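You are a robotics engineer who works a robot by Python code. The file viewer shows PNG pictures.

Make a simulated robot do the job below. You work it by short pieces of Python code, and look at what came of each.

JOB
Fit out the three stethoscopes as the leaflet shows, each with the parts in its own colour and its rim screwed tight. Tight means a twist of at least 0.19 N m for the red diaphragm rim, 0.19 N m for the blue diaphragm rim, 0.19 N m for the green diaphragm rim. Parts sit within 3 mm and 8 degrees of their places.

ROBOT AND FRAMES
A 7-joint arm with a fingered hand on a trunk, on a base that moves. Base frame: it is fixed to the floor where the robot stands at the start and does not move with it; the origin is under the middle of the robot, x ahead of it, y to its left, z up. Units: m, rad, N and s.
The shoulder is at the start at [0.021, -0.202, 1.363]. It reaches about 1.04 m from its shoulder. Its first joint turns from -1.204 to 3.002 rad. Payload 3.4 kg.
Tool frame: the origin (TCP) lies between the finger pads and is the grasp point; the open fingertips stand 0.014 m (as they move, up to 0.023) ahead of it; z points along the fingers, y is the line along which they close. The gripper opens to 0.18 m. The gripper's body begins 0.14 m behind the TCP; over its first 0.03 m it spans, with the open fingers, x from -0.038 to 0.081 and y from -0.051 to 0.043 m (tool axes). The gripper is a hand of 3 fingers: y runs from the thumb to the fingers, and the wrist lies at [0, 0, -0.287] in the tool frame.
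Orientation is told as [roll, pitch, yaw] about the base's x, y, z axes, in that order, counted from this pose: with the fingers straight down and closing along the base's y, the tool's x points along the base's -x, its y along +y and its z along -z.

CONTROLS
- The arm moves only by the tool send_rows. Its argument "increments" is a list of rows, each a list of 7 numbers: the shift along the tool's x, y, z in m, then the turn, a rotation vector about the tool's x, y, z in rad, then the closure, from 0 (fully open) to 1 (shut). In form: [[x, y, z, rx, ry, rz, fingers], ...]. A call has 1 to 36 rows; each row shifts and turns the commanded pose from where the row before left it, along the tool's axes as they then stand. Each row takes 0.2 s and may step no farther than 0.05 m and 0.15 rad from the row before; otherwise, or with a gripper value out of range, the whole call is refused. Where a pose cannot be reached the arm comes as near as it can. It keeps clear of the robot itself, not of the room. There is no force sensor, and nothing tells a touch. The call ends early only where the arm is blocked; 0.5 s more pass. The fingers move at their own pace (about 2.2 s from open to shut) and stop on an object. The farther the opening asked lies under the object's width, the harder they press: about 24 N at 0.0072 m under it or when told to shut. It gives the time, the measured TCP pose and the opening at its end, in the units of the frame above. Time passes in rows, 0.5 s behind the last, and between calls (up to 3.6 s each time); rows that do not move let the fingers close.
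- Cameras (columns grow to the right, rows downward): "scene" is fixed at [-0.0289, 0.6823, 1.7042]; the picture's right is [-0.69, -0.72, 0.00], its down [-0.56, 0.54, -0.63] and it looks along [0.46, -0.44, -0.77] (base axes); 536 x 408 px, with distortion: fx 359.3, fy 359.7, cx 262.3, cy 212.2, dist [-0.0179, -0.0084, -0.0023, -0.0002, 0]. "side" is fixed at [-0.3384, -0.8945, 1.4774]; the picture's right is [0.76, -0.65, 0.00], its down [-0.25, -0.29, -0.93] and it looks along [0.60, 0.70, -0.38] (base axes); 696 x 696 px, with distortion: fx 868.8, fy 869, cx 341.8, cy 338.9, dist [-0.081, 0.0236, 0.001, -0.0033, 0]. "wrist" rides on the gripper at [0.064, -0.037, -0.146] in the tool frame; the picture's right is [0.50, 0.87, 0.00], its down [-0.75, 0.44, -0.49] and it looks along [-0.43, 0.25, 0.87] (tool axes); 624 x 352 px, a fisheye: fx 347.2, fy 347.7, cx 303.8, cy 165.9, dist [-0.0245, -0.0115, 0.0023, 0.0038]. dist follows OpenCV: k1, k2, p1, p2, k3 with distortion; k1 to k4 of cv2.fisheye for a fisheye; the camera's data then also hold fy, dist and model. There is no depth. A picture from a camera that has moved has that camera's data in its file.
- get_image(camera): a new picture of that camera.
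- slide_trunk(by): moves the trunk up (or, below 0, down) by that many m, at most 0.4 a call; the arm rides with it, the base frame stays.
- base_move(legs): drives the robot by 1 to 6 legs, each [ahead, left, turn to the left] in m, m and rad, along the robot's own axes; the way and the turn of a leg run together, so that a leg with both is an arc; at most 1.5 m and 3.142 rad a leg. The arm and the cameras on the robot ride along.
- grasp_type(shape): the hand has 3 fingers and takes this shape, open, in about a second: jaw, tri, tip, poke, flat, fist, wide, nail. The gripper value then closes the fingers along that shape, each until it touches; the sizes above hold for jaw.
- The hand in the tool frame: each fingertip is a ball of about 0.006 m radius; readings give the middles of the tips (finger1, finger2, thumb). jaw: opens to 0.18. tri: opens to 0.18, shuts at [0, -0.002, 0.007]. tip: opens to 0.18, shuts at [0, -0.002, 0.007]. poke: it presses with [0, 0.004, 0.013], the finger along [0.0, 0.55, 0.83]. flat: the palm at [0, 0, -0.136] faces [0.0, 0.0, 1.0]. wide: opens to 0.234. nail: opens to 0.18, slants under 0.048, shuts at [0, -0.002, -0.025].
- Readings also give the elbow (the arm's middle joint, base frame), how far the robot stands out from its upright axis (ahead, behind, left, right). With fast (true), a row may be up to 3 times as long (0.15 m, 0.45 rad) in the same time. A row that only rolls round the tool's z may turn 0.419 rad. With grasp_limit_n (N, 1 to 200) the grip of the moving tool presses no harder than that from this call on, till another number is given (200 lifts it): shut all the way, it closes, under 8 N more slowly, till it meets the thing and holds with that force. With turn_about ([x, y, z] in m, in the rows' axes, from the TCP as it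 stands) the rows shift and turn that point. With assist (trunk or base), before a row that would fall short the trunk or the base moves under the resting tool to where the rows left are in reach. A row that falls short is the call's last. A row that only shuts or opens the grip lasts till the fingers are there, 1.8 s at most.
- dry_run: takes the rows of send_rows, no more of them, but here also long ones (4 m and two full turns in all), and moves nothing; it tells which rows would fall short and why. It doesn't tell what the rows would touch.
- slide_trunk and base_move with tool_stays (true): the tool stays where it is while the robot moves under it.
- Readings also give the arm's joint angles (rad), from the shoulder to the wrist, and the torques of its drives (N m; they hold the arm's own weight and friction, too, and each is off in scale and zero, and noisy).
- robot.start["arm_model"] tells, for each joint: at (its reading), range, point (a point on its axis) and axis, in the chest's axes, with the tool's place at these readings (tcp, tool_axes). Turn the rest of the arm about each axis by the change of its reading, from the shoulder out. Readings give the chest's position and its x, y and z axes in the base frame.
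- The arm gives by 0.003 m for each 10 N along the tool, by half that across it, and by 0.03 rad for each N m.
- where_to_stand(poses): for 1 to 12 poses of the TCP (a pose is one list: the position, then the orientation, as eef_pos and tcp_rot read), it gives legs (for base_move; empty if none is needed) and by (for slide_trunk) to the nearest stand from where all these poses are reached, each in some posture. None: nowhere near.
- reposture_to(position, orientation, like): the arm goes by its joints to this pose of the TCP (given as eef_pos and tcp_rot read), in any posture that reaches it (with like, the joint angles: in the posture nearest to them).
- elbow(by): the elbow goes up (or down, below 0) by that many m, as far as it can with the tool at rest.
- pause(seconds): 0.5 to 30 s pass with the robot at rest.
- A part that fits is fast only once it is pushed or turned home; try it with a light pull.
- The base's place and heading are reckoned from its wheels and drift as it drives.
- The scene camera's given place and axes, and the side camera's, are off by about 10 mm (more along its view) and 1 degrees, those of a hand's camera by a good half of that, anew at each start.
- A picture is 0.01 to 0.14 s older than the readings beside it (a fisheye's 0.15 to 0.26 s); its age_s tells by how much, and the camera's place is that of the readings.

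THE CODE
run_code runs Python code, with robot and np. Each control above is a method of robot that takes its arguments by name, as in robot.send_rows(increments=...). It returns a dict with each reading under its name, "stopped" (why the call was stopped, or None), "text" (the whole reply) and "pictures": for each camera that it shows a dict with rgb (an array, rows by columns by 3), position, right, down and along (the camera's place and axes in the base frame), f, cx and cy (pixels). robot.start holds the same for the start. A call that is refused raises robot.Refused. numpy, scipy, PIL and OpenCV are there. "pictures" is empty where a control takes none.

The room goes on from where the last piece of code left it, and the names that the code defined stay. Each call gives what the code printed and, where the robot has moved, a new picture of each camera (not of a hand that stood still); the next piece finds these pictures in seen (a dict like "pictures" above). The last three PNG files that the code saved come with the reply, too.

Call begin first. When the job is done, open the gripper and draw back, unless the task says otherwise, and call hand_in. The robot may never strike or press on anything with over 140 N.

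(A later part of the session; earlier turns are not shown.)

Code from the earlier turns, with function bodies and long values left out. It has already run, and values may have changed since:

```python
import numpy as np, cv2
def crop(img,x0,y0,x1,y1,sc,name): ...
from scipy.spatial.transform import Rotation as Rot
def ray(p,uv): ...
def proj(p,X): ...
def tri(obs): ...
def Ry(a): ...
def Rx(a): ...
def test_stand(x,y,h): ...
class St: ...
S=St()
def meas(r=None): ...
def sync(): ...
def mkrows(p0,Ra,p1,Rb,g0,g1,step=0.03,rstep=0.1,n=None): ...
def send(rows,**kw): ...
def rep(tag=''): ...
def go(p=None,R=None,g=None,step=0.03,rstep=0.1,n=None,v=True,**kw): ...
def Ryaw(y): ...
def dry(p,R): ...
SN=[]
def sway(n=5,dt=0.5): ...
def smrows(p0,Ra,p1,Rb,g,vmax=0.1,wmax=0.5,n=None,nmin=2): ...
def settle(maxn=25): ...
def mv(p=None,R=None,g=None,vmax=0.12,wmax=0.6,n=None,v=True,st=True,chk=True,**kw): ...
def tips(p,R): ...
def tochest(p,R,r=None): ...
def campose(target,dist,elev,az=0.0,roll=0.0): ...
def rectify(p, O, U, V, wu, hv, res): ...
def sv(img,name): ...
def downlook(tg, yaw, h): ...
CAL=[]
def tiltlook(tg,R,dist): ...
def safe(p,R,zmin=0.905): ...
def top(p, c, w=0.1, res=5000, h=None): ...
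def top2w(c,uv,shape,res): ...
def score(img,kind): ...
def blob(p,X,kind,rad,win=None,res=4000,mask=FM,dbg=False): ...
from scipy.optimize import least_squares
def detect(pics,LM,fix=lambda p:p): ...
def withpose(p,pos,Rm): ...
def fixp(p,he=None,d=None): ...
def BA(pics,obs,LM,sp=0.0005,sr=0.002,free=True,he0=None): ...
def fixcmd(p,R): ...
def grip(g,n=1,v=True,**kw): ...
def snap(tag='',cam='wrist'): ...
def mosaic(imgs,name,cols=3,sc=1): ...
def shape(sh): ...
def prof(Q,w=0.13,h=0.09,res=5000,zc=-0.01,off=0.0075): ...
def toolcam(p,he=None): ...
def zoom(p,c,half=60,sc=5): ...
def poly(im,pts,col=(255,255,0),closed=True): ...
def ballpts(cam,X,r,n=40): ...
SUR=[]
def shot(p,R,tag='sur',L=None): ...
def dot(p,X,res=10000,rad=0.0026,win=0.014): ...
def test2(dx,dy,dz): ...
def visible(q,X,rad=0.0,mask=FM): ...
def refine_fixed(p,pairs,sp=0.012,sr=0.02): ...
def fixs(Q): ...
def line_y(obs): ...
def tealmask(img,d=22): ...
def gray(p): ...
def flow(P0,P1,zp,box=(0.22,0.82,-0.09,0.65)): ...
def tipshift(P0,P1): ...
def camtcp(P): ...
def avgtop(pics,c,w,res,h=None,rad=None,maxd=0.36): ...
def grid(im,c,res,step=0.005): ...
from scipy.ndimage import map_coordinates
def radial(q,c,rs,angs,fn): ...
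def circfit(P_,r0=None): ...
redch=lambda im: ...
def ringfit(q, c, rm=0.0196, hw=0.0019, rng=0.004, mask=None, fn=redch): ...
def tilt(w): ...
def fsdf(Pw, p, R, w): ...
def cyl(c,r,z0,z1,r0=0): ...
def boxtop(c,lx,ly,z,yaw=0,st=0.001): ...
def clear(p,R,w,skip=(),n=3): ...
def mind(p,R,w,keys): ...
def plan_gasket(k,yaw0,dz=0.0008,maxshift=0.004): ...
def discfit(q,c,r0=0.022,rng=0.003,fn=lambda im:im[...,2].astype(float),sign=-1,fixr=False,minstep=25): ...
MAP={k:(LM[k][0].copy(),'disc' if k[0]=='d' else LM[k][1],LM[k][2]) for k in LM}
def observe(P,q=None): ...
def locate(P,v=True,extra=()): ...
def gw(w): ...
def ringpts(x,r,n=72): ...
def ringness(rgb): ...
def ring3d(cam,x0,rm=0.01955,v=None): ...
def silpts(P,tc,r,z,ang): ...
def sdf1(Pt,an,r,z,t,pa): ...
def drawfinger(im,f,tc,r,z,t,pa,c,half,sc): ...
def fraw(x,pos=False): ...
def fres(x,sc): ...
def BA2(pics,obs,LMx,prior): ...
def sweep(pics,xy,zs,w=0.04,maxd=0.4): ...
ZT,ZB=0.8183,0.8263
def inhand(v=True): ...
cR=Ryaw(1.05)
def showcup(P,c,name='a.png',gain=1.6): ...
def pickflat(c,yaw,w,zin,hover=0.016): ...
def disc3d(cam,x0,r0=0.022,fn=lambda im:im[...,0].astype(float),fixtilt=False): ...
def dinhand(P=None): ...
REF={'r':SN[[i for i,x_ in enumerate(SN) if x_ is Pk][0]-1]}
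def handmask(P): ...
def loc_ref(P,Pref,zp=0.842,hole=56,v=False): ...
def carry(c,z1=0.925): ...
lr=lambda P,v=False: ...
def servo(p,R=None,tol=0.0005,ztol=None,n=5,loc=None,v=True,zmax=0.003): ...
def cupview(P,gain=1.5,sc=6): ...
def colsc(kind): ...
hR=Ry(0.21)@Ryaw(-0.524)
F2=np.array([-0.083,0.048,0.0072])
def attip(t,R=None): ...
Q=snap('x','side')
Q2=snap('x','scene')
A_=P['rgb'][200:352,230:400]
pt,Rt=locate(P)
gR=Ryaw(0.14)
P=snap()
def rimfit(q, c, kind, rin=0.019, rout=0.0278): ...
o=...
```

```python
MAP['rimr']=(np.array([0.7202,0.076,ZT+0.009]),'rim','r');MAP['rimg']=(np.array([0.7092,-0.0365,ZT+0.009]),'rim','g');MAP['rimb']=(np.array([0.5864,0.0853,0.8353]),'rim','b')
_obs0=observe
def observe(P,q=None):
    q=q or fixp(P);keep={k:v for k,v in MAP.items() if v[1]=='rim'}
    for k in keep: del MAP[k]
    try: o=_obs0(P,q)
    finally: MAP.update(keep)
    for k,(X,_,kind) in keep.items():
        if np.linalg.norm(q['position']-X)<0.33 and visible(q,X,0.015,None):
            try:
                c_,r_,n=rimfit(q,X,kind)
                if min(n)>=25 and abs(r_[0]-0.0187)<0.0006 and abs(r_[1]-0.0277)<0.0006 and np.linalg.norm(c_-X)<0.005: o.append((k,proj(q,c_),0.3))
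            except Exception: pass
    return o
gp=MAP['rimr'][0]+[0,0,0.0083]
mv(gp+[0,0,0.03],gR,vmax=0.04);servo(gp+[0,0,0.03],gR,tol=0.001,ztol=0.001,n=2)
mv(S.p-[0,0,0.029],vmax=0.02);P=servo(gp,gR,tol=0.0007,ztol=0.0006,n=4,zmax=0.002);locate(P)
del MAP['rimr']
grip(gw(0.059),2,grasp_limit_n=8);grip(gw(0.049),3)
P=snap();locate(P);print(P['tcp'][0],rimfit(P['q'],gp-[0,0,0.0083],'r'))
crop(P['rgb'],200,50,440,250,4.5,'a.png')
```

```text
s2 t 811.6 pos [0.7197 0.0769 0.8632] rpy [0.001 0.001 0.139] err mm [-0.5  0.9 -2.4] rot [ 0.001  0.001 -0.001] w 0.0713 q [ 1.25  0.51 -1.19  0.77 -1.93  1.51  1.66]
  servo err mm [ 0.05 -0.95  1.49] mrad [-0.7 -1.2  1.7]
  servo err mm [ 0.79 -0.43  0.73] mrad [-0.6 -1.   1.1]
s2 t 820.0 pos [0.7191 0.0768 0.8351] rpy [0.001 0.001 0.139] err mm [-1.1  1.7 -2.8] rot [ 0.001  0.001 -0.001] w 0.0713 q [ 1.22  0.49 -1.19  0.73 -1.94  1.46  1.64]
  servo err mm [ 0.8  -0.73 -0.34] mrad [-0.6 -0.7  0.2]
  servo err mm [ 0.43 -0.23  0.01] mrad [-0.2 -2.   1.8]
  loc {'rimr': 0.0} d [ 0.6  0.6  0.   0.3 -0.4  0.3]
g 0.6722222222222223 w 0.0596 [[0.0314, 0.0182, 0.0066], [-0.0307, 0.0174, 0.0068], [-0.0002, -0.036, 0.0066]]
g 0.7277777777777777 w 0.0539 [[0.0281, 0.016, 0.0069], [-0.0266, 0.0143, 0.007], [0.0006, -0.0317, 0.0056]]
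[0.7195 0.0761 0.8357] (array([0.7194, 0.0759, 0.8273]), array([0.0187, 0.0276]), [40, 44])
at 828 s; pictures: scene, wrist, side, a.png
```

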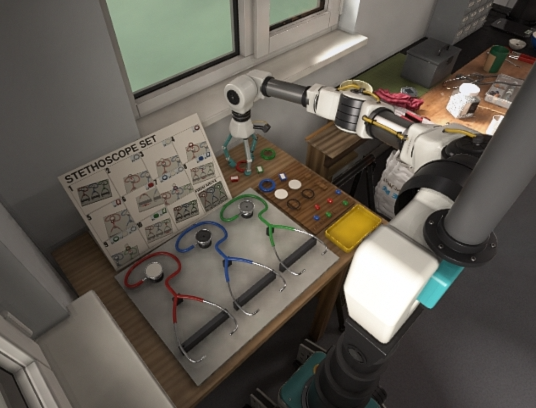

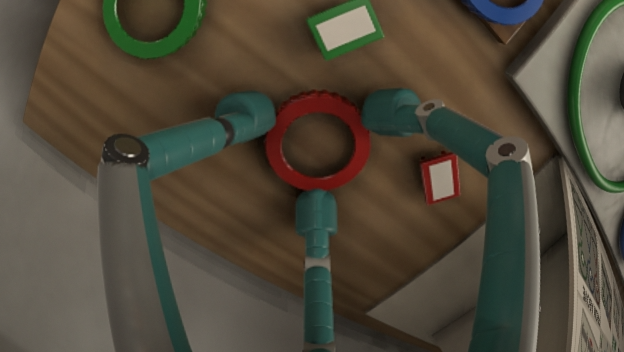

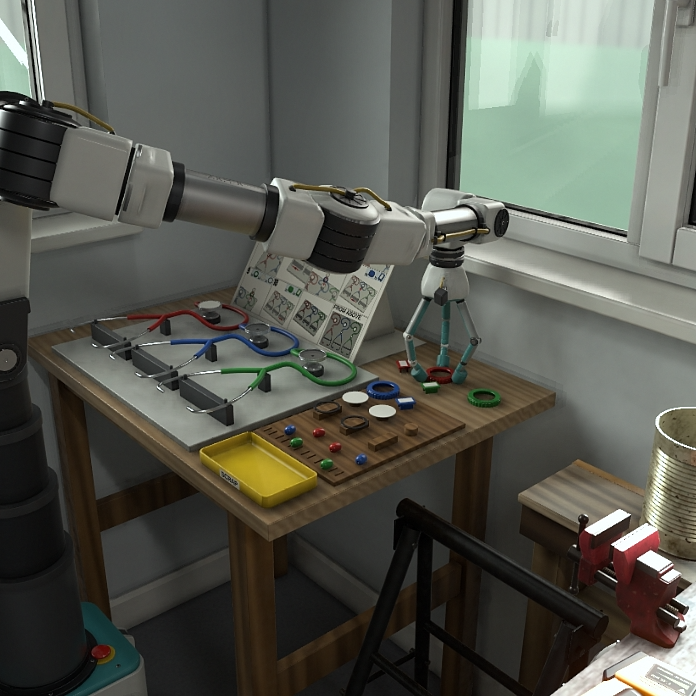

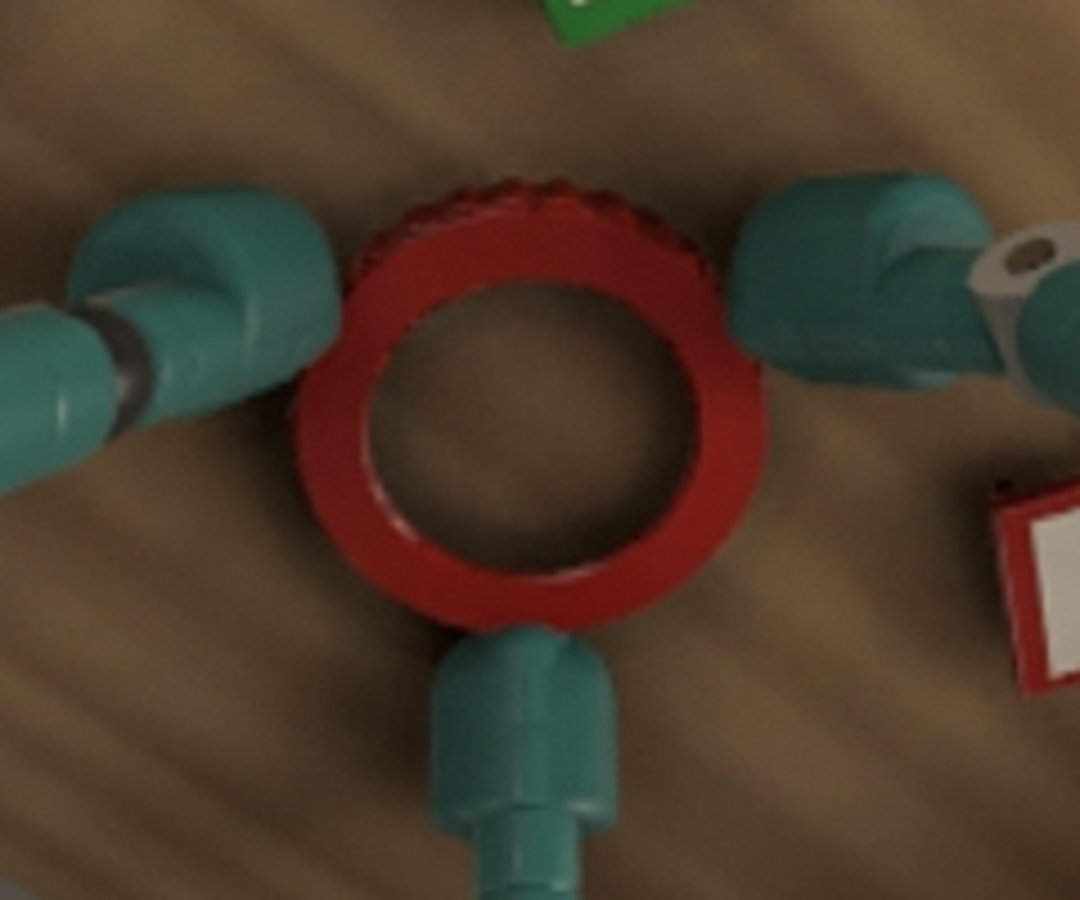

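```python
def rim3d(cam,x0,kind,rin=0.0187,rout=0.0276):
    x=np.array(x0,float);img=colsc(kind)(cv2.GaussianBlur(cam['rgb'],(0,0),0.5));tm=tealmask(cam['rgb'],2);o_=cam['position']
    for rng in [6,2.5]:
        az=np.arctan2(*(o_-x[:3])[[1,0]]);RY=[]
        for r0,angs,sg in [(rin,az+np.linspace(-1.45,1.45,50),-1),(rout,az+np.pi+np.linspace(-1.45,1.45,60),1)]:
            Rm=Rot.from_rotvec([x[3],x[4],0]).as_matrix();e_=np.c_[np.cos(angs),np.sin(angs),0*angs]@Rm.T
            U=proj(cam,x[:3]+r0*e_);N=proj(cam,x[:3]+(r0+0.001)*e_)-U;N/=np.linalg.norm(N,axis=1)[:,None]
            ss=np.arange(-rng-2,rng+2,0.1);Q=U[:,None]+N[:,None]*ss[:,None];v=map_coordinates(img,[Q[...,1],Q[...,0]],order=3)
            d=sg*(np.roll(v,10,1)-np.roll(v,-10,1));d[:,np.abs(ss)>rng]=-1e9;E=Q[np.arange(len(U)),d.argmax(1)]
            ok=(tm[E[:,1].astype(int),E[:,0].astype(int)]==0)&(d.max(1)>20);RY.append((ray(cam,E[ok]),r0))
        def res(y):
            n_=Rot.from_rotvec([y[3],y[4],0]).as_matrix()[:,2];out=[]
            for rays,r0 in RY:
                X=o_+rays*(((y[:3]-o_)@n_)/(rays@n_))[:,None];out.append((np.linalg.norm(X-y[:3],axis=1)-r0)/0.0002)
            return np.r_[np.concatenate(out),(y[3:]-np.array(x0)[3:])/0.1]
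        x=least_squares(res,x,loss='soft_l1',x_scale=[1e-3]*3+[0.05]*2).x
    return x
def rinhand(kind,P=None):
    P=P or snap();x=rim3d(toolcam(P),[0,0,0.0084,0,0],kind);print('rim in hand mm',np.round(x[:3]*1000,1),'tilt',np.round(x[3:],3),'w',P['last']['gripper_width'],'tq7',P['last']['joint torques'][6]);return P,x
rinhand('r',P)
mv(S.p+[0,0,0.008],vmax=0.015);rinhand('r')
mv(S.p+[0,0,0.045],vmax=0.04);mv([0.56,0.10,0.925],Ryaw(0.6),vmax=0.08);rinhand('r')
I=[]
for z in [0.848,0.852,0.856]:
    cc=np.array([0.54,0.255,z]);I.append(grid(np.mean([top(fixp(SUR[i],d=SUR[i]['d']),cc,0.06,8000) for i in (0,6,7)],0)*1.4,cc,8000,0.01))
mosaic(I,'a.png',3)
```

```text
rim in hand mm [ 0.5 -0.4  7.4] tilt [ 0.021 -0.003] w 0.0539 tq7 -0.01
s2 t 831.1 pos [0.7183 0.075  0.8434] rpy [0.001 0.001 0.139] err mm [-2.7  0.5 -2.2] rot [ 0.001  0.001 -0.001] w 0.0526 q [ 1.23  0.5  -1.19  0.74 -1.93  1.47  1.64]
rim in hand mm [ 0.3 -0.3  8.3] tilt [ 0.016 -0.004] w 0.0526 tq7 0.0
s3 t 835.9 pos [0.7196 0.0751 0.8889] rpy [0.001 0.001 0.139] err mm [-1.4  0.6 -1.7] rot [ 0.001  0.001 -0.001] w 0.0527 q [ 1.28  0.52 -1.19  0.8  -1.92  1.54  1.67]
s4 t 844.0 pos [0.5601 0.1015 0.9219] rpy [-0.001 -0.002  0.6  ] err mm [ 0.1  1.5 -3.1] rot [ 0.    -0.002 -0.   ] w 0.0496 q [ 1.19  0.86 -1.2   1.59 -1.83  1.64  1.65]
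Traceback (most recent call last):
  File "code77", line 20, in rinhand
    P=P or snap();x=rim3d(toolcam(P),[0,0,0.0084,0,0],kind);print('rim in hand mm',np.round(x[:3]*1000,1),'tilt',np.round(x[3:],3),'w',P['last']['gripper_width'],'tq7',P['last']['joint torques'][6]);return P,x
                    ~~~~~^^^^^^^^^^^^^^^^^^^^^^^^^^^^^^^^^^
  File "code77", line 11, in rim3d
    ok=(tm[E[:,1].astype(int),E[:,0].astype(int)]==0)&(d.max(1)>20);RY.append((ray(cam,E[ok]),r0))
                                                                               ~~~^^^^^^^^^^^
  File "code2", line 17, in ray
    n=undist(p,uv); d=np.c_[n,np.ones(len(n))]@Rc(p).T
  File "code2", line 15, in undist
    return n.reshape(-1,2)
           ^^^^^^^^^
AttributeError: 'NoneType' object has no attribute 'reshape'
at 844 s; pictures: scene, wrist, side
```

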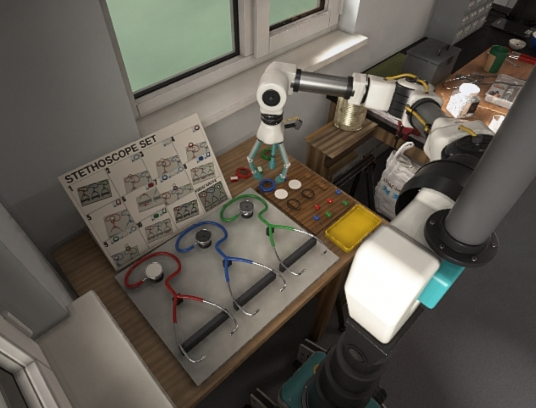

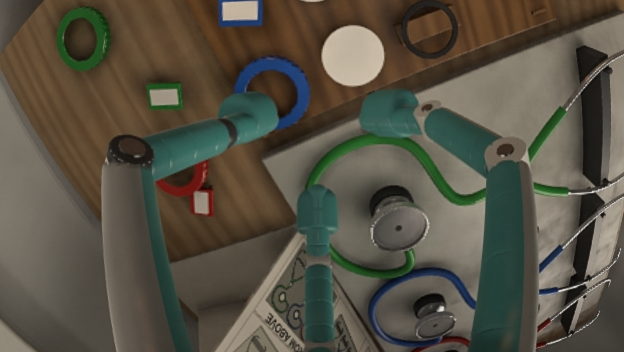

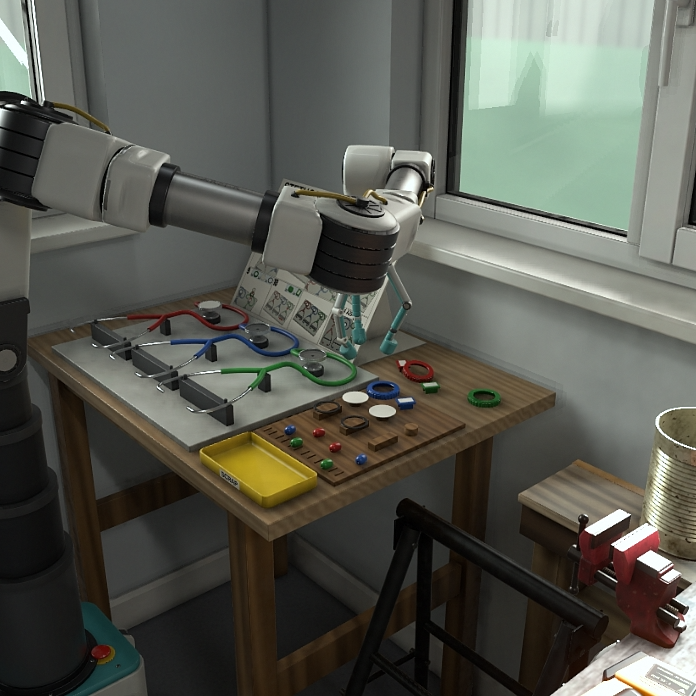

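```python
grip(gw(0.11),2)
mv([0.66,0.075,0.895],Ryaw(0.0),vmax=0.06)
P=snap();locate(P);Pa=P
cc=np.array([0.69,0.11,0.83]);A_=grid(top(P['q'],cc,0.13,5500)*1.3,cc,5500,0.01)
mv([0.675,0.07,0.895],Ryaw(1.05),vmax=0.06)
P=snap();locate(P);Pb=P;B_=grid(top(P['q'],cc,0.13,5500)*1.3,cc,5500,0.01)
mosaic([A_,B_],'a.png',2)
Q=snap('x','side');im,_=zoom(Q,(415,372),35,12);sv(im,'b.png')
```

```text
g 0.38888888888888884 w 0.1089 [[0.0529, 0.0305, 0.0068], [-0.053, 0.0305, 0.0069], [-0.0003, -0.0611, 0.0073]]
s3 t 852.3 pos [0.6596 0.0762 0.8932] rpy [-0.001  0.     0.   ] err mm [-0.4  1.2 -1.8] rot [-0.001 -0.     0.   ] w 0.1089 q [ 1.21  0.68 -1.17  1.15 -1.91  1.59  1.98]
  loc {'tg': 0.2, 'chg': 0.1} d [-0.9  1.2 -0.1 -0.2  0.5  0.3]
s2 t 857.6 pos [0.6739 0.0697 0.8936] rpy [0.004 0.001 1.047] err mm [-1.1 -0.3 -1.4] rot [ 0.001  0.004 -0.003] w 0.1089 q [ 1.26  0.66 -1.23  1.06 -1.87  1.56  0.88]
  loc {'d2': 0.1, 'tg': 0.2, 'er1': 0.3} d [ 0.1  1.2 -0.1  1.  -0.2 -0.1]
at 858 s; pictures: scene, wrist, side, a.png, b.png
```

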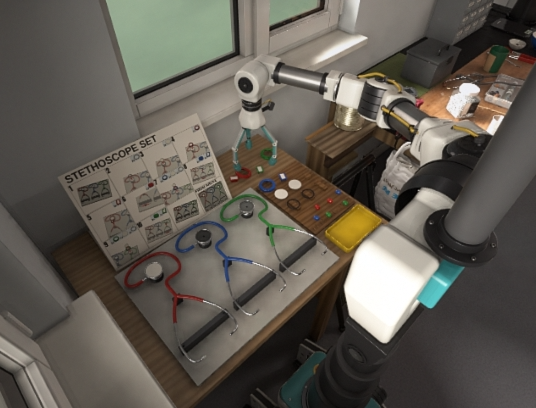

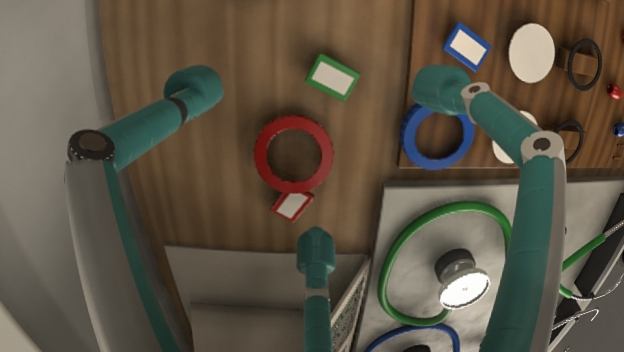

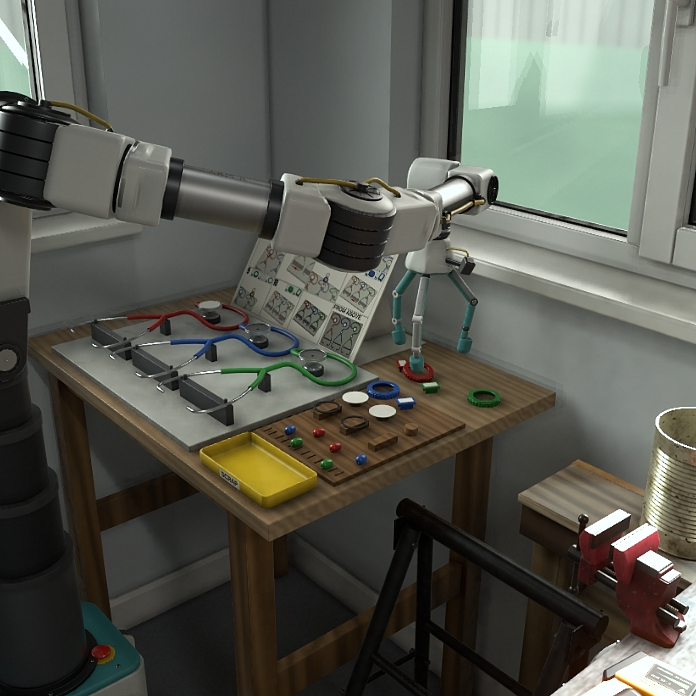

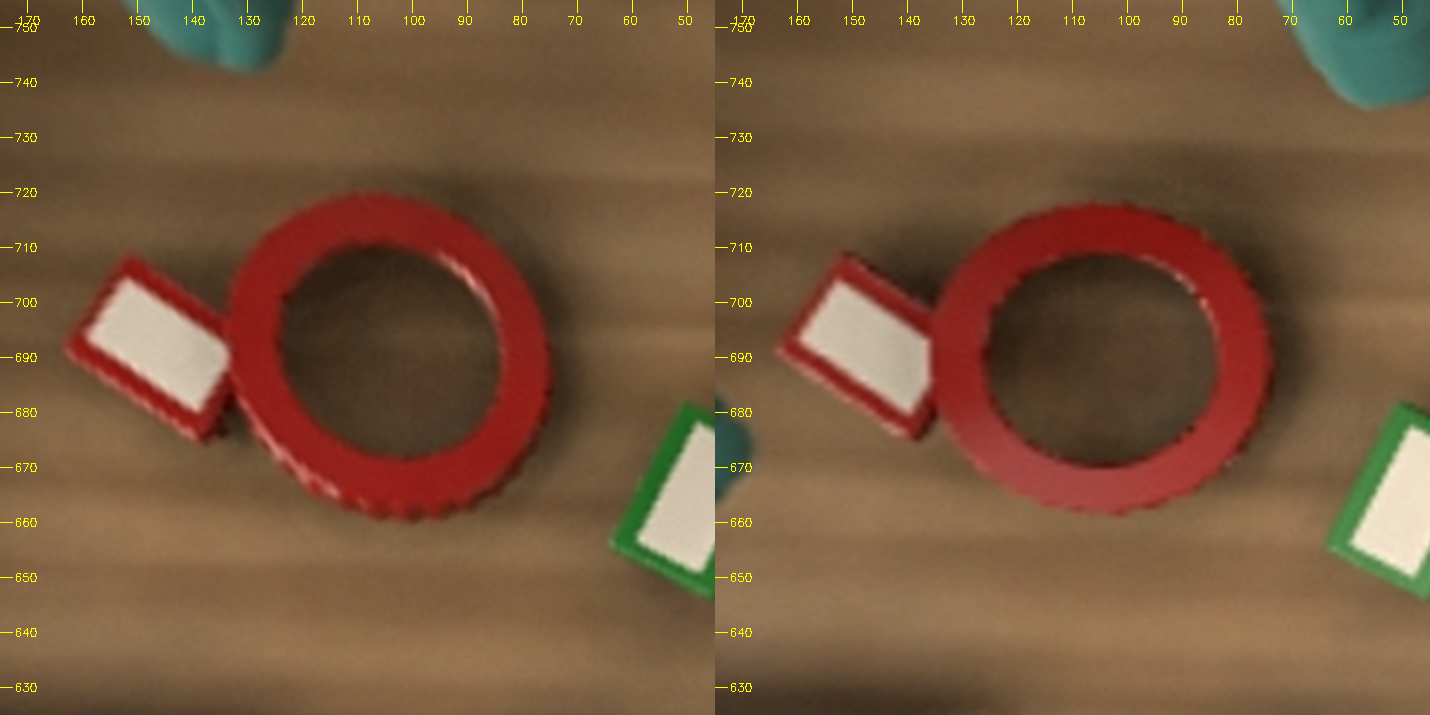

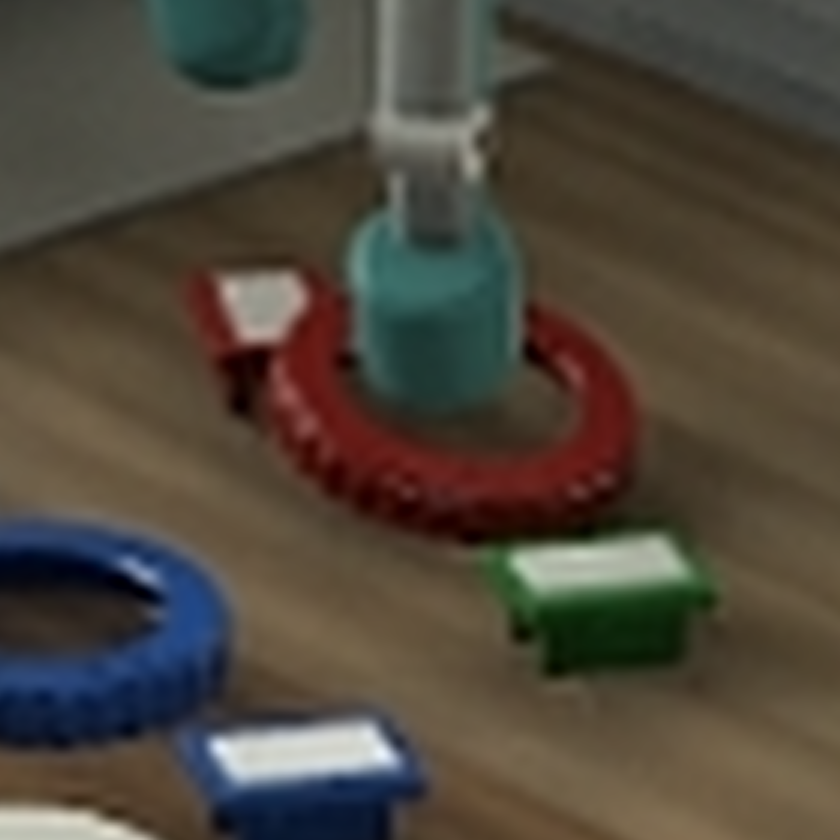

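```python
grip(0.0,3)
hR=Rx(-0.21)@Ryaw(1.047)
p=attip((0.690,0.101,0.875));print(tips(p,hR))
mv(p+[0,0,0.02],hR,vmax=0.05);mv(attip((0.690,0.101,0.85)),hR,vmax=0.03,v=False)
mv(attip((0.690,0.100,ZT+0.013)),hR,vmax=0.015)
P=snap();pt,Rt=locate(P);print('tip',pt+Rt@F2);A_=P['rgb'][200:352,230:400]
mv(attip((0.692,0.075,ZT+0.013)),hR,vmax=0.008)
mv(attip((0.692,0.080,ZT+0.013)),hR,n=3,v=False)
mv(attip((0.692,0.080,0.89)),hR,vmax=0.04)
P=snap();locate(P);cc=np.array([0.69,0.10,0.83]);B_=grid(top(P['q'],cc,0.14,5000)*1.3,cc,5000,0.01)
mosaic([cv2.resize(A_,None,fx=4,fy=4),B_],'a.png',2)
```

```text
g 0.0 w 0.1795 [[0.0828, 0.0479, 0.0071], [-0.0832, 0.0479, 0.0073], [-0.0003, -0.0966, 0.0075]]
[[ 0.6072 -0.0394  0.905 ]
 [ 0.6902  0.1011  0.8749]
 [ 0.7738 -0.0398  0.9047]]
s3 t 865.2 pos [0.6892 0.0078 0.9201] rpy [-0.102  0.177  1.041] err mm [-0.9 -0.9 -1.9] rot [0.006 0.001 0.003] w 0.1795 q [ 1.35  0.65 -1.31  1.01 -1.99  1.64  0.86]
s2 t 874.3 pos [0.6889 0.0083 0.8565] rpy [-0.102  0.177  1.041] err mm [-1.2  0.6 -1.8] rot [0.006 0.001 0.003] w 0.1795 q [ 1.27  0.62 -1.32  0.94 -2.01  1.53  0.85]
  loc {'tb': 0.1, 'tg': 0.2, 'rimg': 0.1} d [ 0.7  0.4 -0.4  0.5 -0.2  0.2]
tip [0.6899 0.1016 0.8293]
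s3 t 882.1 pos [ 0.6918 -0.0159  0.8563] rpy [-0.104  0.18   1.04 ] err mm [-0.3  1.4 -2. ] rot [0.002 0.001 0.002] w 0.1795 q [ 1.27  0.64 -1.32  0.91 -2.01  1.52  0.8 ]
s2 t 891.4 pos [ 0.6913 -0.0109  0.9139] rpy [-0.101  0.178  1.04 ] err mm [-0.8  1.4 -3.1] rot [0.006 0.003 0.002] w 0.1795 q [ 1.35  0.66 -1.31  0.98 -1.99  1.62  0.82]
  loc {'tb': 0.2, 'tg': 0.1, 'rimg': 0.4} d [-0.5  0.3 -0.   0.3  0.5  1.1]
at 891 s; pictures: scene, wrist, side, a.png
```

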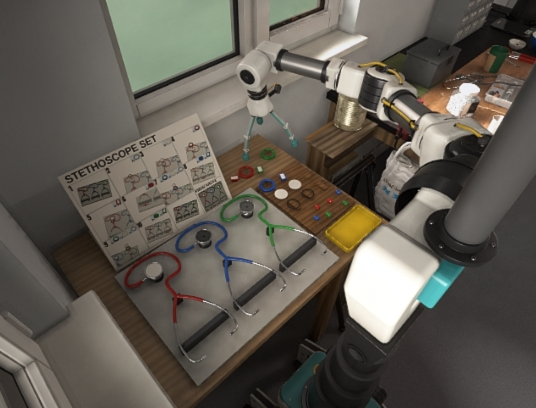

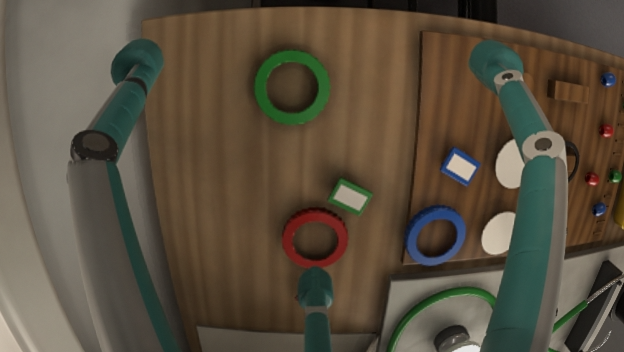

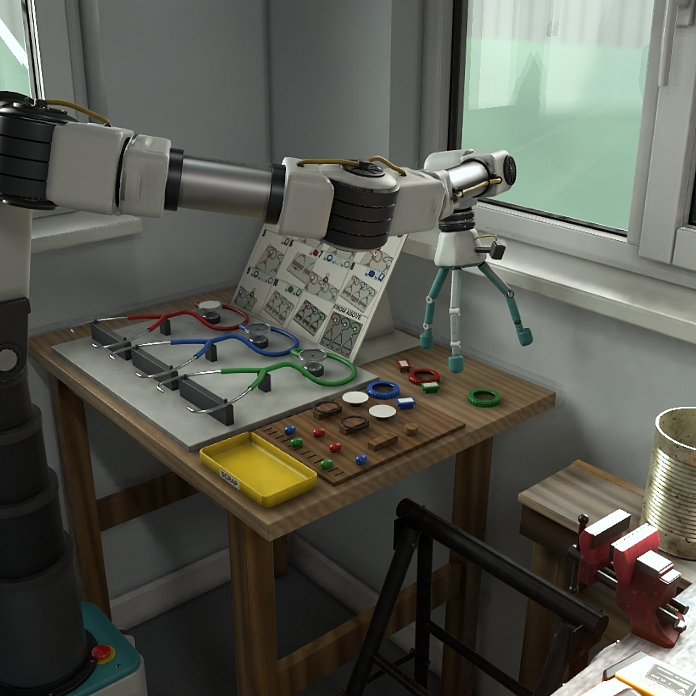

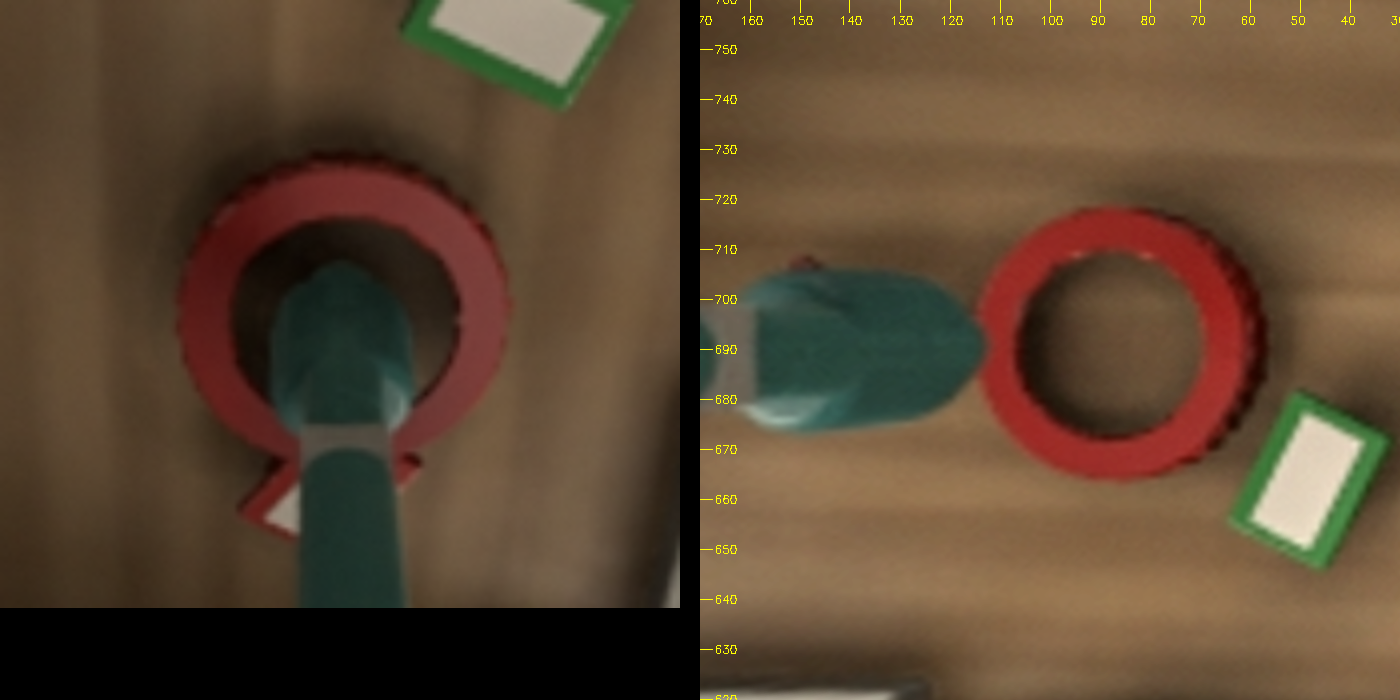

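```python
gR=Ryaw(0.36);grip(gw(0.067),3)
mv([0.691,0.089,0.885],gR,vmax=0.05)
P=snap();locate(P);f_=rimfit(P['q'],[0.691,0.089,ZT+0.009],'r');print(f_);MAP['rimr']=(f_[0],'rim','r')
gp=f_[0]+[0,0,0.0095]
mv(gp+[0,0,0.02],gR,vmax=0.03,v=False);servo(gp+[0,0,0.02],gR,tol=0.001,ztol=0.001,n=2)
mv(S.p-[0,0,0.019],vmax=0.02,v=False);P0=servo(gp,gR,tol=0.0008,ztol=0.0007,n=3,zmax=0.002)
z0=S.p[2]
for i in range(7):
    mv(S.p-[0,0,0.001],n=3,v=False);P=snap();pt,_=loc_ref(P,P0,zp=ZT+0.004,hole=0)
    print('cmd',round((S.p[2]-z0)*1000,1),'tcp over table',round((pt[2]-ZT)*1000,2),np.round((pt-gp)[:2]*1000,1),np.array(S.r['fingertips'])[:,2],S.r['joint torques'][:3])
    if (pt[2]-P0['tcp'][0][2])-(S.p[2]-z0)>0.0016: break
```

```text
g 0.6277777777777778 w 0.0665 [[0.0337, 0.02, 0.0084], [-0.0341, 0.0198, 0.0065], [-0.0007, -0.0395, 0.0065]]
s3 t 901.1 pos [0.6903 0.0896 0.8819] rpy [0.    0.004 0.364] err mm [-0.7  0.6 -3.1] rot [-0.001  0.004  0.004] w 0.0665 q [ 1.24  0.58 -1.2   0.97 -1.91  1.56  1.55]
  loc {'tg': 0.0} d [ 0.   0.1 -0.6 -0.2 -0.2 -0.2]
(array([0.6912, 0.0893, 0.8273]), array([0.019 , 0.0275]), [40, 50])
  servo err mm [ 0.58 -0.38  3.5 ] mrad [-0.3 -4.4  3.7]
  servo err mm [ 0.46 -0.59 -0.95] mrad [ 0.2 -4.   3.9]
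  servo err mm [-0.24 -0.46 -1.68] mrad [-1.4 -4.4  3.2]
  servo err mm [-0.05  0.5   0.32] mrad [ 0.2 -5.2  3.8]
cmd -1.0 tcp over table 17.61 [-0.2 -0. ] [0.0084 0.0065 0.0065] [24.87, 2.6, 8.02]
cmd -2.0 tcp over table 17.02 [ 0.3 -0.3] [0.0084 0.0065 0.0065] [25.06, 2.76, 8.16]
cmd -3.0 tcp over table 16.01 [ 0.5 -0.1] [0.0072 0.0067 0.0065] [24.6, 2.36, 7.89]
cmd -4.0 tcp over table 16.06 [0.3 0.7] [0.0072 0.0074 0.0065] [23.04, 2.93, 6.83]
at 946 s; pictures: scene, wrist, side
```

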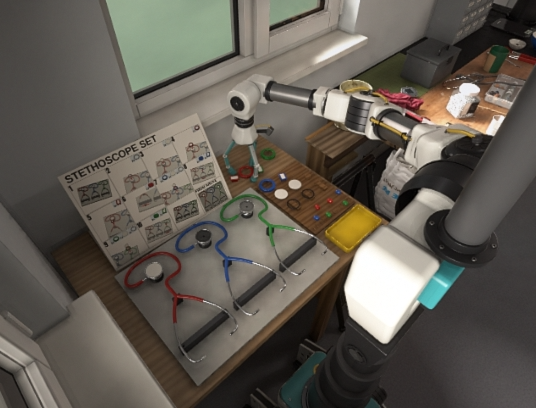

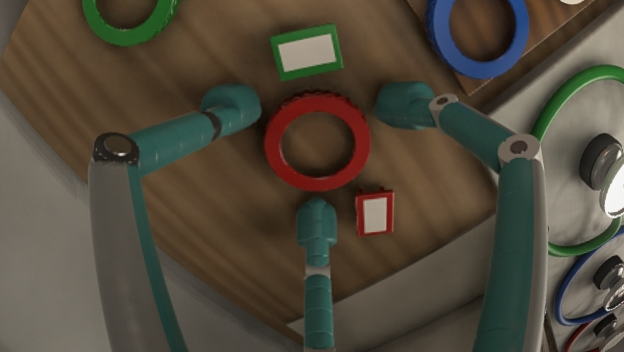

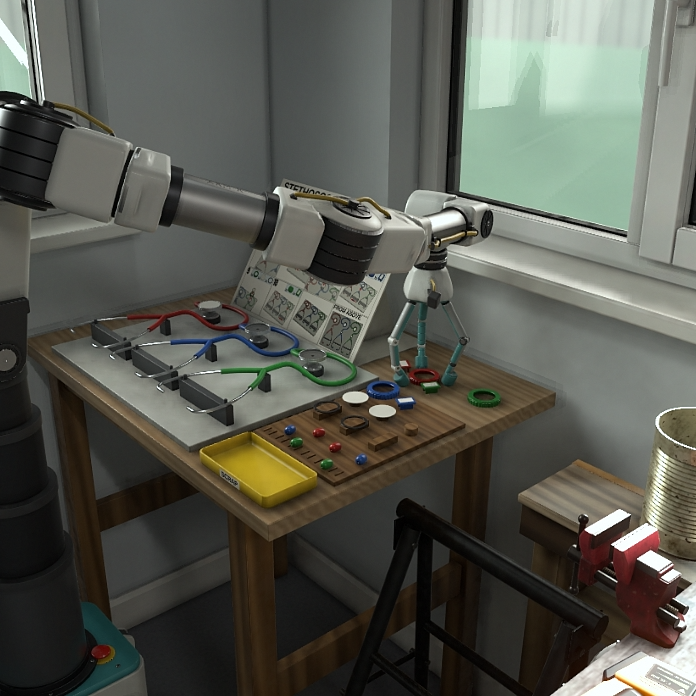

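```python
del MAP['rimr']
mv(S.p+[0,0,0.0007],n=3,v=False)
grip(gw(0.059),2,grasp_limit_n=5);grip(gw(0.050),3);rinhand('r')
mv(S.p+[0,0,0.005],n=10);rinhand('r');print(S.r['fingertips'])
for i in range(3):
    mv(S.p+[0,0,0.001],n=36,v=False);rinhand('r')
print(S.r['fingertips'])
```

```text
g 0.6722222222222223 w 0.06 [[0.0304, 0.0174, 0.0075], [-0.0307, 0.0176, 0.0064], [-0.0001, -0.0358, 0.0064]]
g 0.7222222222222222 w 0.0522 [[0.0278, 0.0164, 0.0068], [-0.0295, 0.0177, 0.0063], [0.0004, -0.0325, 0.0067]]
rim in hand mm [-0.9 -0.   7.1] tilt [-0.02  -0.023] w 0.0522 tq7 0.02
s4 t 964.3 pos [0.6915 0.0888 0.8392] rpy [0.002 0.002 0.356] err mm [ 0.   0.2 -1.9] rot [ 0.001  0.003 -0.004] w 0.0525 q [ 1.19  0.56 -1.2   0.91 -1.93  1.48  1.53]
rim in hand mm [-0.8 -0.   6.8] tilt [-0.036 -0.027] w 0.0525 tq7 0.02
[[0.0265, 0.016, 0.0059], [-0.029, 0.0161, 0.007], [0.0004, -0.0325, 0.0067]]
rim in hand mm [-0.7 -0.4  6.8] tilt [-0.039 -0.026] w 0.0527 tq7 0.03
rim in hand mm [-0.7 -0.5  6.3] tilt [-0.025 -0.012] w 0.0528 tq7 0.02
rim in hand mm [-0.8 -0.4  6.8] tilt [-0.032 -0.024] w 0.0521 tq7 -0.02
[[0.0281, 0.0163, 0.0075], [-0.0288, 0.0162, 0.0073], [0.0004, -0.0325, 0.0067]]
at 991 s; pictures: scene, wrist, side
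```

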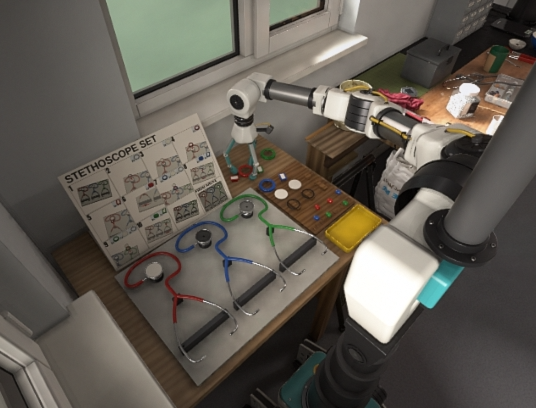

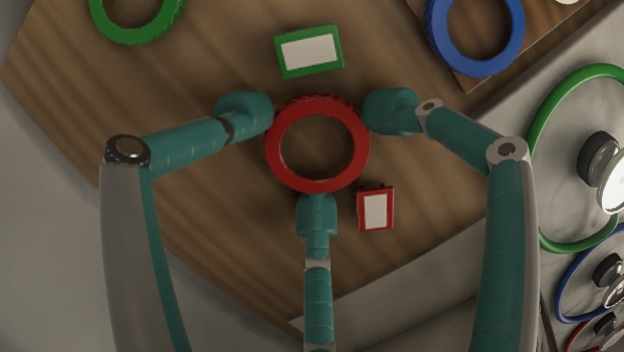

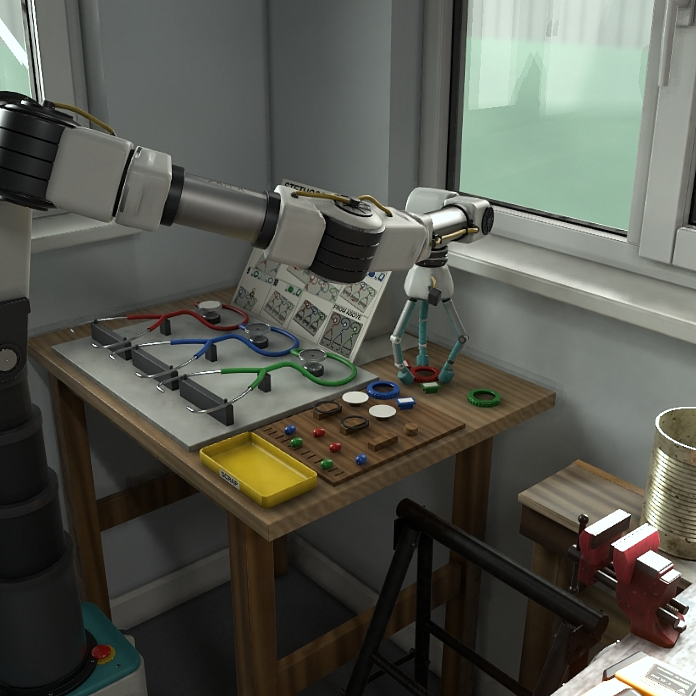

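```python
def carry_rim(kind,wps,lim=0.0078):
    for p,yaw in wps:
        mv(p,Ryaw(yaw),vmax=0.06,v=False);P,x=rinhand(kind)
        if x[2]>lim or np.abs(x[3:]).max()>0.08: print('CREEP');return False
    return True
ok=carry_rim('r',[([0.691,0.089,0.868],0.36),([0.64,0.11,0.885],0.6),([0.57,0.16,0.90],1.05),([0.50,0.30,0.905],1.05)])
I=[]
for z in [0.848,0.852,0.856]:
    cc=np.array([0.54,0.255,z]);I.append(grid(np.mean([top(fixp(SUR[i],d=SUR[i]['d']),cc,0.06,8000) for i in (0,6,7)],0)*1.4,cc,8000,0.01))
mosaic(I,'a.png',3)
```

```text
rim in hand mm [ 0.7 -0.8  4.6] tilt [-0.012  0.016] w 0.0522 tq7 0.01
rim in hand mm [ 0.1 -1.   5.2] tilt [-0.007  0.017] w 0.0524 tq7 -0.03
rim in hand mm [ 0.3 -0.9  5.1] tilt [-0.054  0.02 ] w 0.0525 tq7 0.0
rim in hand mm [-0.5 -0.1  8.1] tilt [-0.018 -0.04 ] w 0.0531 tq7 0.03
CREEP
at 1013 s; pictures: scene, wrist, side, a.png
```

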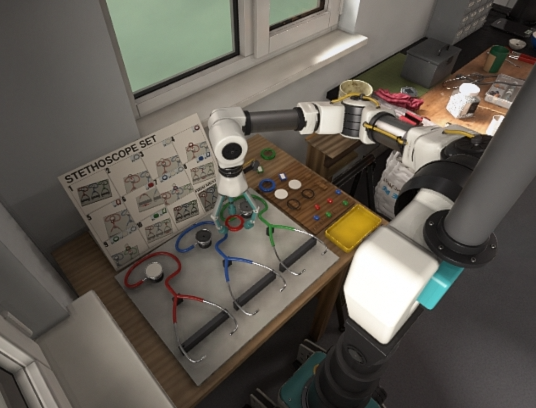

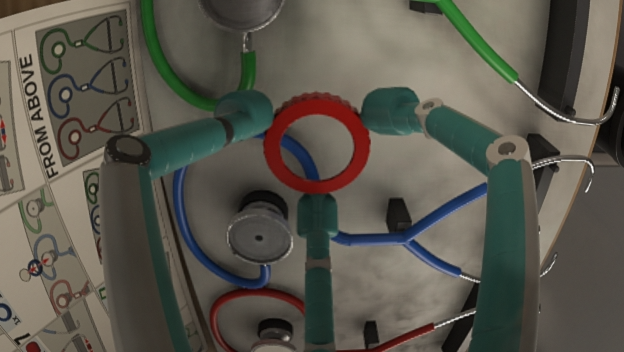

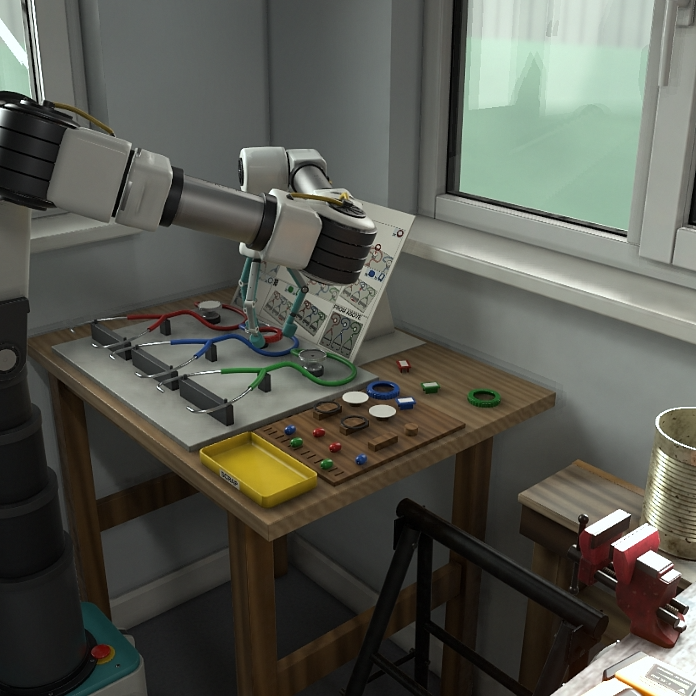

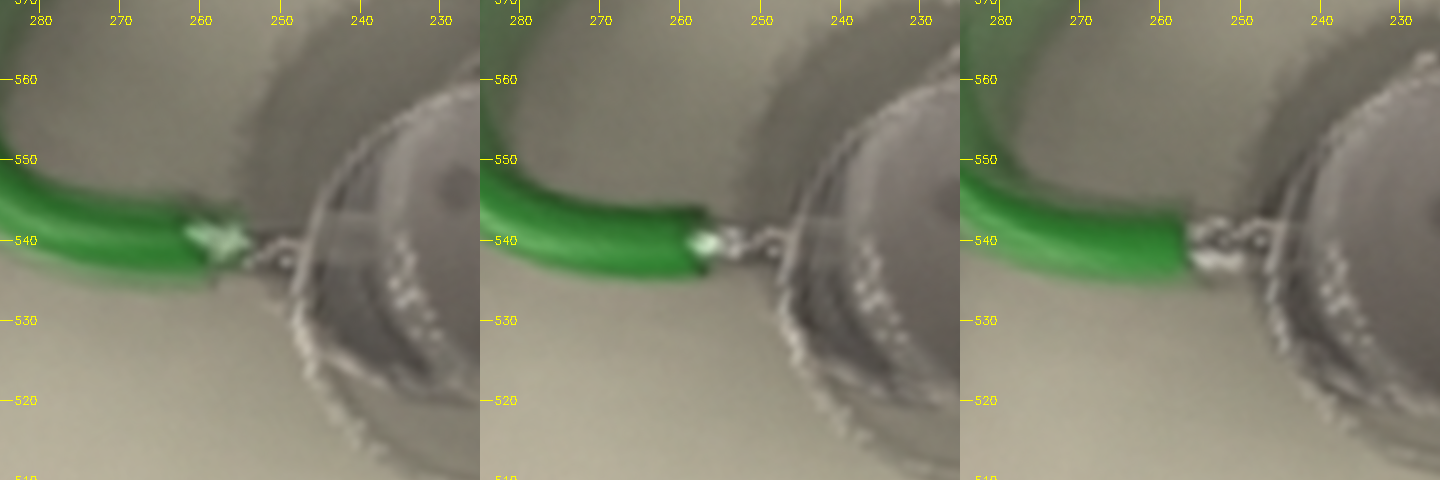

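```python
W_=[x_ for x_ in SN if x_['model']=='fisheye'][-6:]
def rimout(P,kind='r'):
    f=P['rgb'].astype(float)+3;m=((f[...,0]/f[...,1])>2.6).astype(np.uint8);m[:80]=0;m[205:]=0;m[:,:255]=0;m[:,380:]=0
    ys,xs=np.nonzero(m);return np.round([xs.mean(),ys.mean()],1),m.sum(),np.nonzero(m[:,317])[0][[0,-1]]
for P_ in W_: print(rimout(P_))
I=[]
for P_ in [W_[0],W_[2],W_[4],W_[5]]:
    im,f=zoom(P_,(318,145),62,5);im=np.clip(im*1.4,0,255).astype(np.uint8)
    for r_ in (0.0187,0.0276): poly(im,f(proj(toolcam(P_),ringpts(np.array([-0.0007,-0.0004,0.0068,-0.03,-0.02]),r_))))
    I.append(im)
mosaic(I,'a.png',2)
```

```text
(array([318.5, 142.9]), np.uint64(4552), array([ 93, 192]))
(array([318.7, 142.9]), np.uint64(4574), array([ 93, 192]))
(array([319.1, 142.8]), np.uint64(4355), array([ 94, 192]))
(array([312.5, 143. ]), np.uint64(4508), array([ 93, 192]))
(array([316.1, 140.8]), np.uint64(4054), array([ 94, 192]))
(array([316.3, 142.8]), np.uint64(3825), array([ 97, 192]))
at 1013 s; pictures: a.png
```

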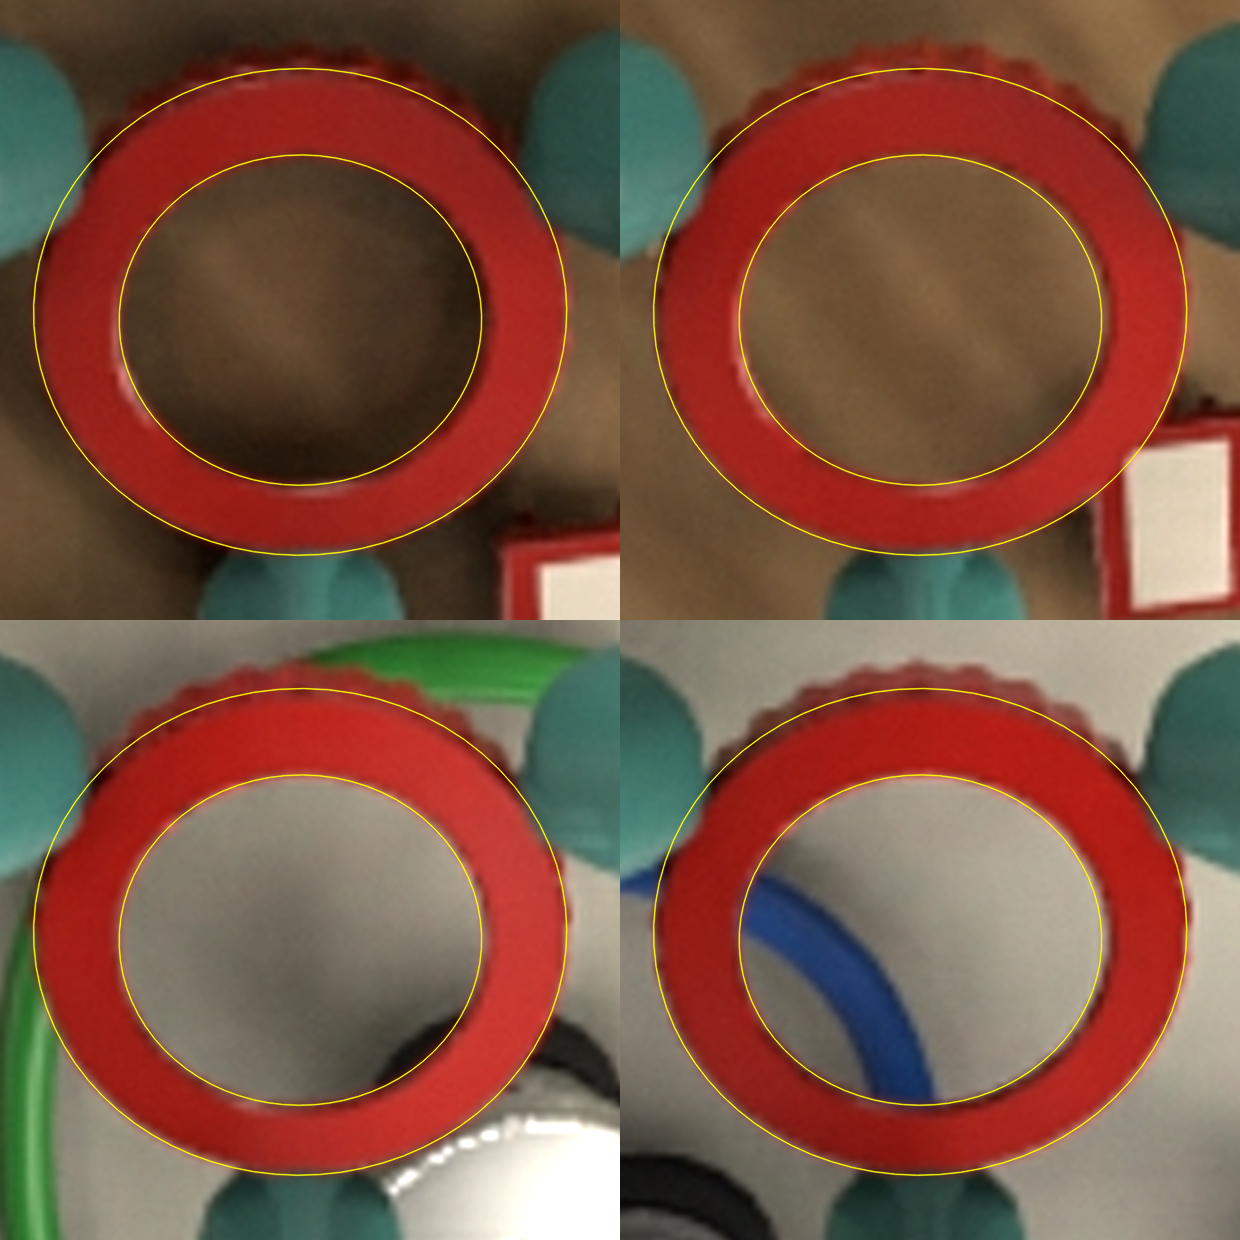

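```python
c=MAP['chr'][0];lr=lambda P,v=False:loc_ref(P,REF['r'],hole=66,v=v)
mv([c[0],c[1],0.905],cR,vmax=0.08)
held=np.array([-0.0003,0,0.007]);tp=c+[-0.0002,0.0003,0]-cR@held*[1,1,0];tp[2]=0.8875
mv(tp+[0,0,0.002],vmax=0.02)
P=servo(tp,cR,tol=0.0004,ztol=0.0007,n=7,loc=lr,zmax=0.003);lr(P,True);print(rimout(P),S.r['elbow'])
showcup(P,c,'a.png',1.5)
```

```text
s2 t 1020.3 pos [0.5403 0.5564 0.9004] rpy [ 0.004 -0.001  1.047] err mm [ 0.   1.  -4.6] rot [ 0.003  0.003 -0.003] w 0.0522 q [ 1.27 -0.18 -1.32  0.94 -2.    1.62  1.59]
s2 t 1024.3 pos [0.5384 0.5558 0.8839] rpy [ 0.004 -0.001  1.047] err mm [-1.5  0.3 -5.6] rot [ 0.003  0.003 -0.003] w 0.0522 q [ 1.25 -0.18 -1.34  0.93 -2.01  1.6   1.59]
  servo err mm [ 0.29 -0.16  2.17] mrad [-0.9 -1.3  3.1]
  servo err mm [0.18 0.39 0.03] mrad [-0.7 -1.   2.7]
  servo err mm [-0.22  0.19 -0.01] mrad [-0.8 -1.1  2.9]
  ref n 91 med 0.17 d [-0.8  0.5  1.7  1.7  1.2 -2.3]
(array([315.8, 142.4]), np.uint64(3870), array([ 98, 191])) [0.3987, 0.2294, 1.1794]
at 1029 s; pictures: scene, wrist, side, a.png
```

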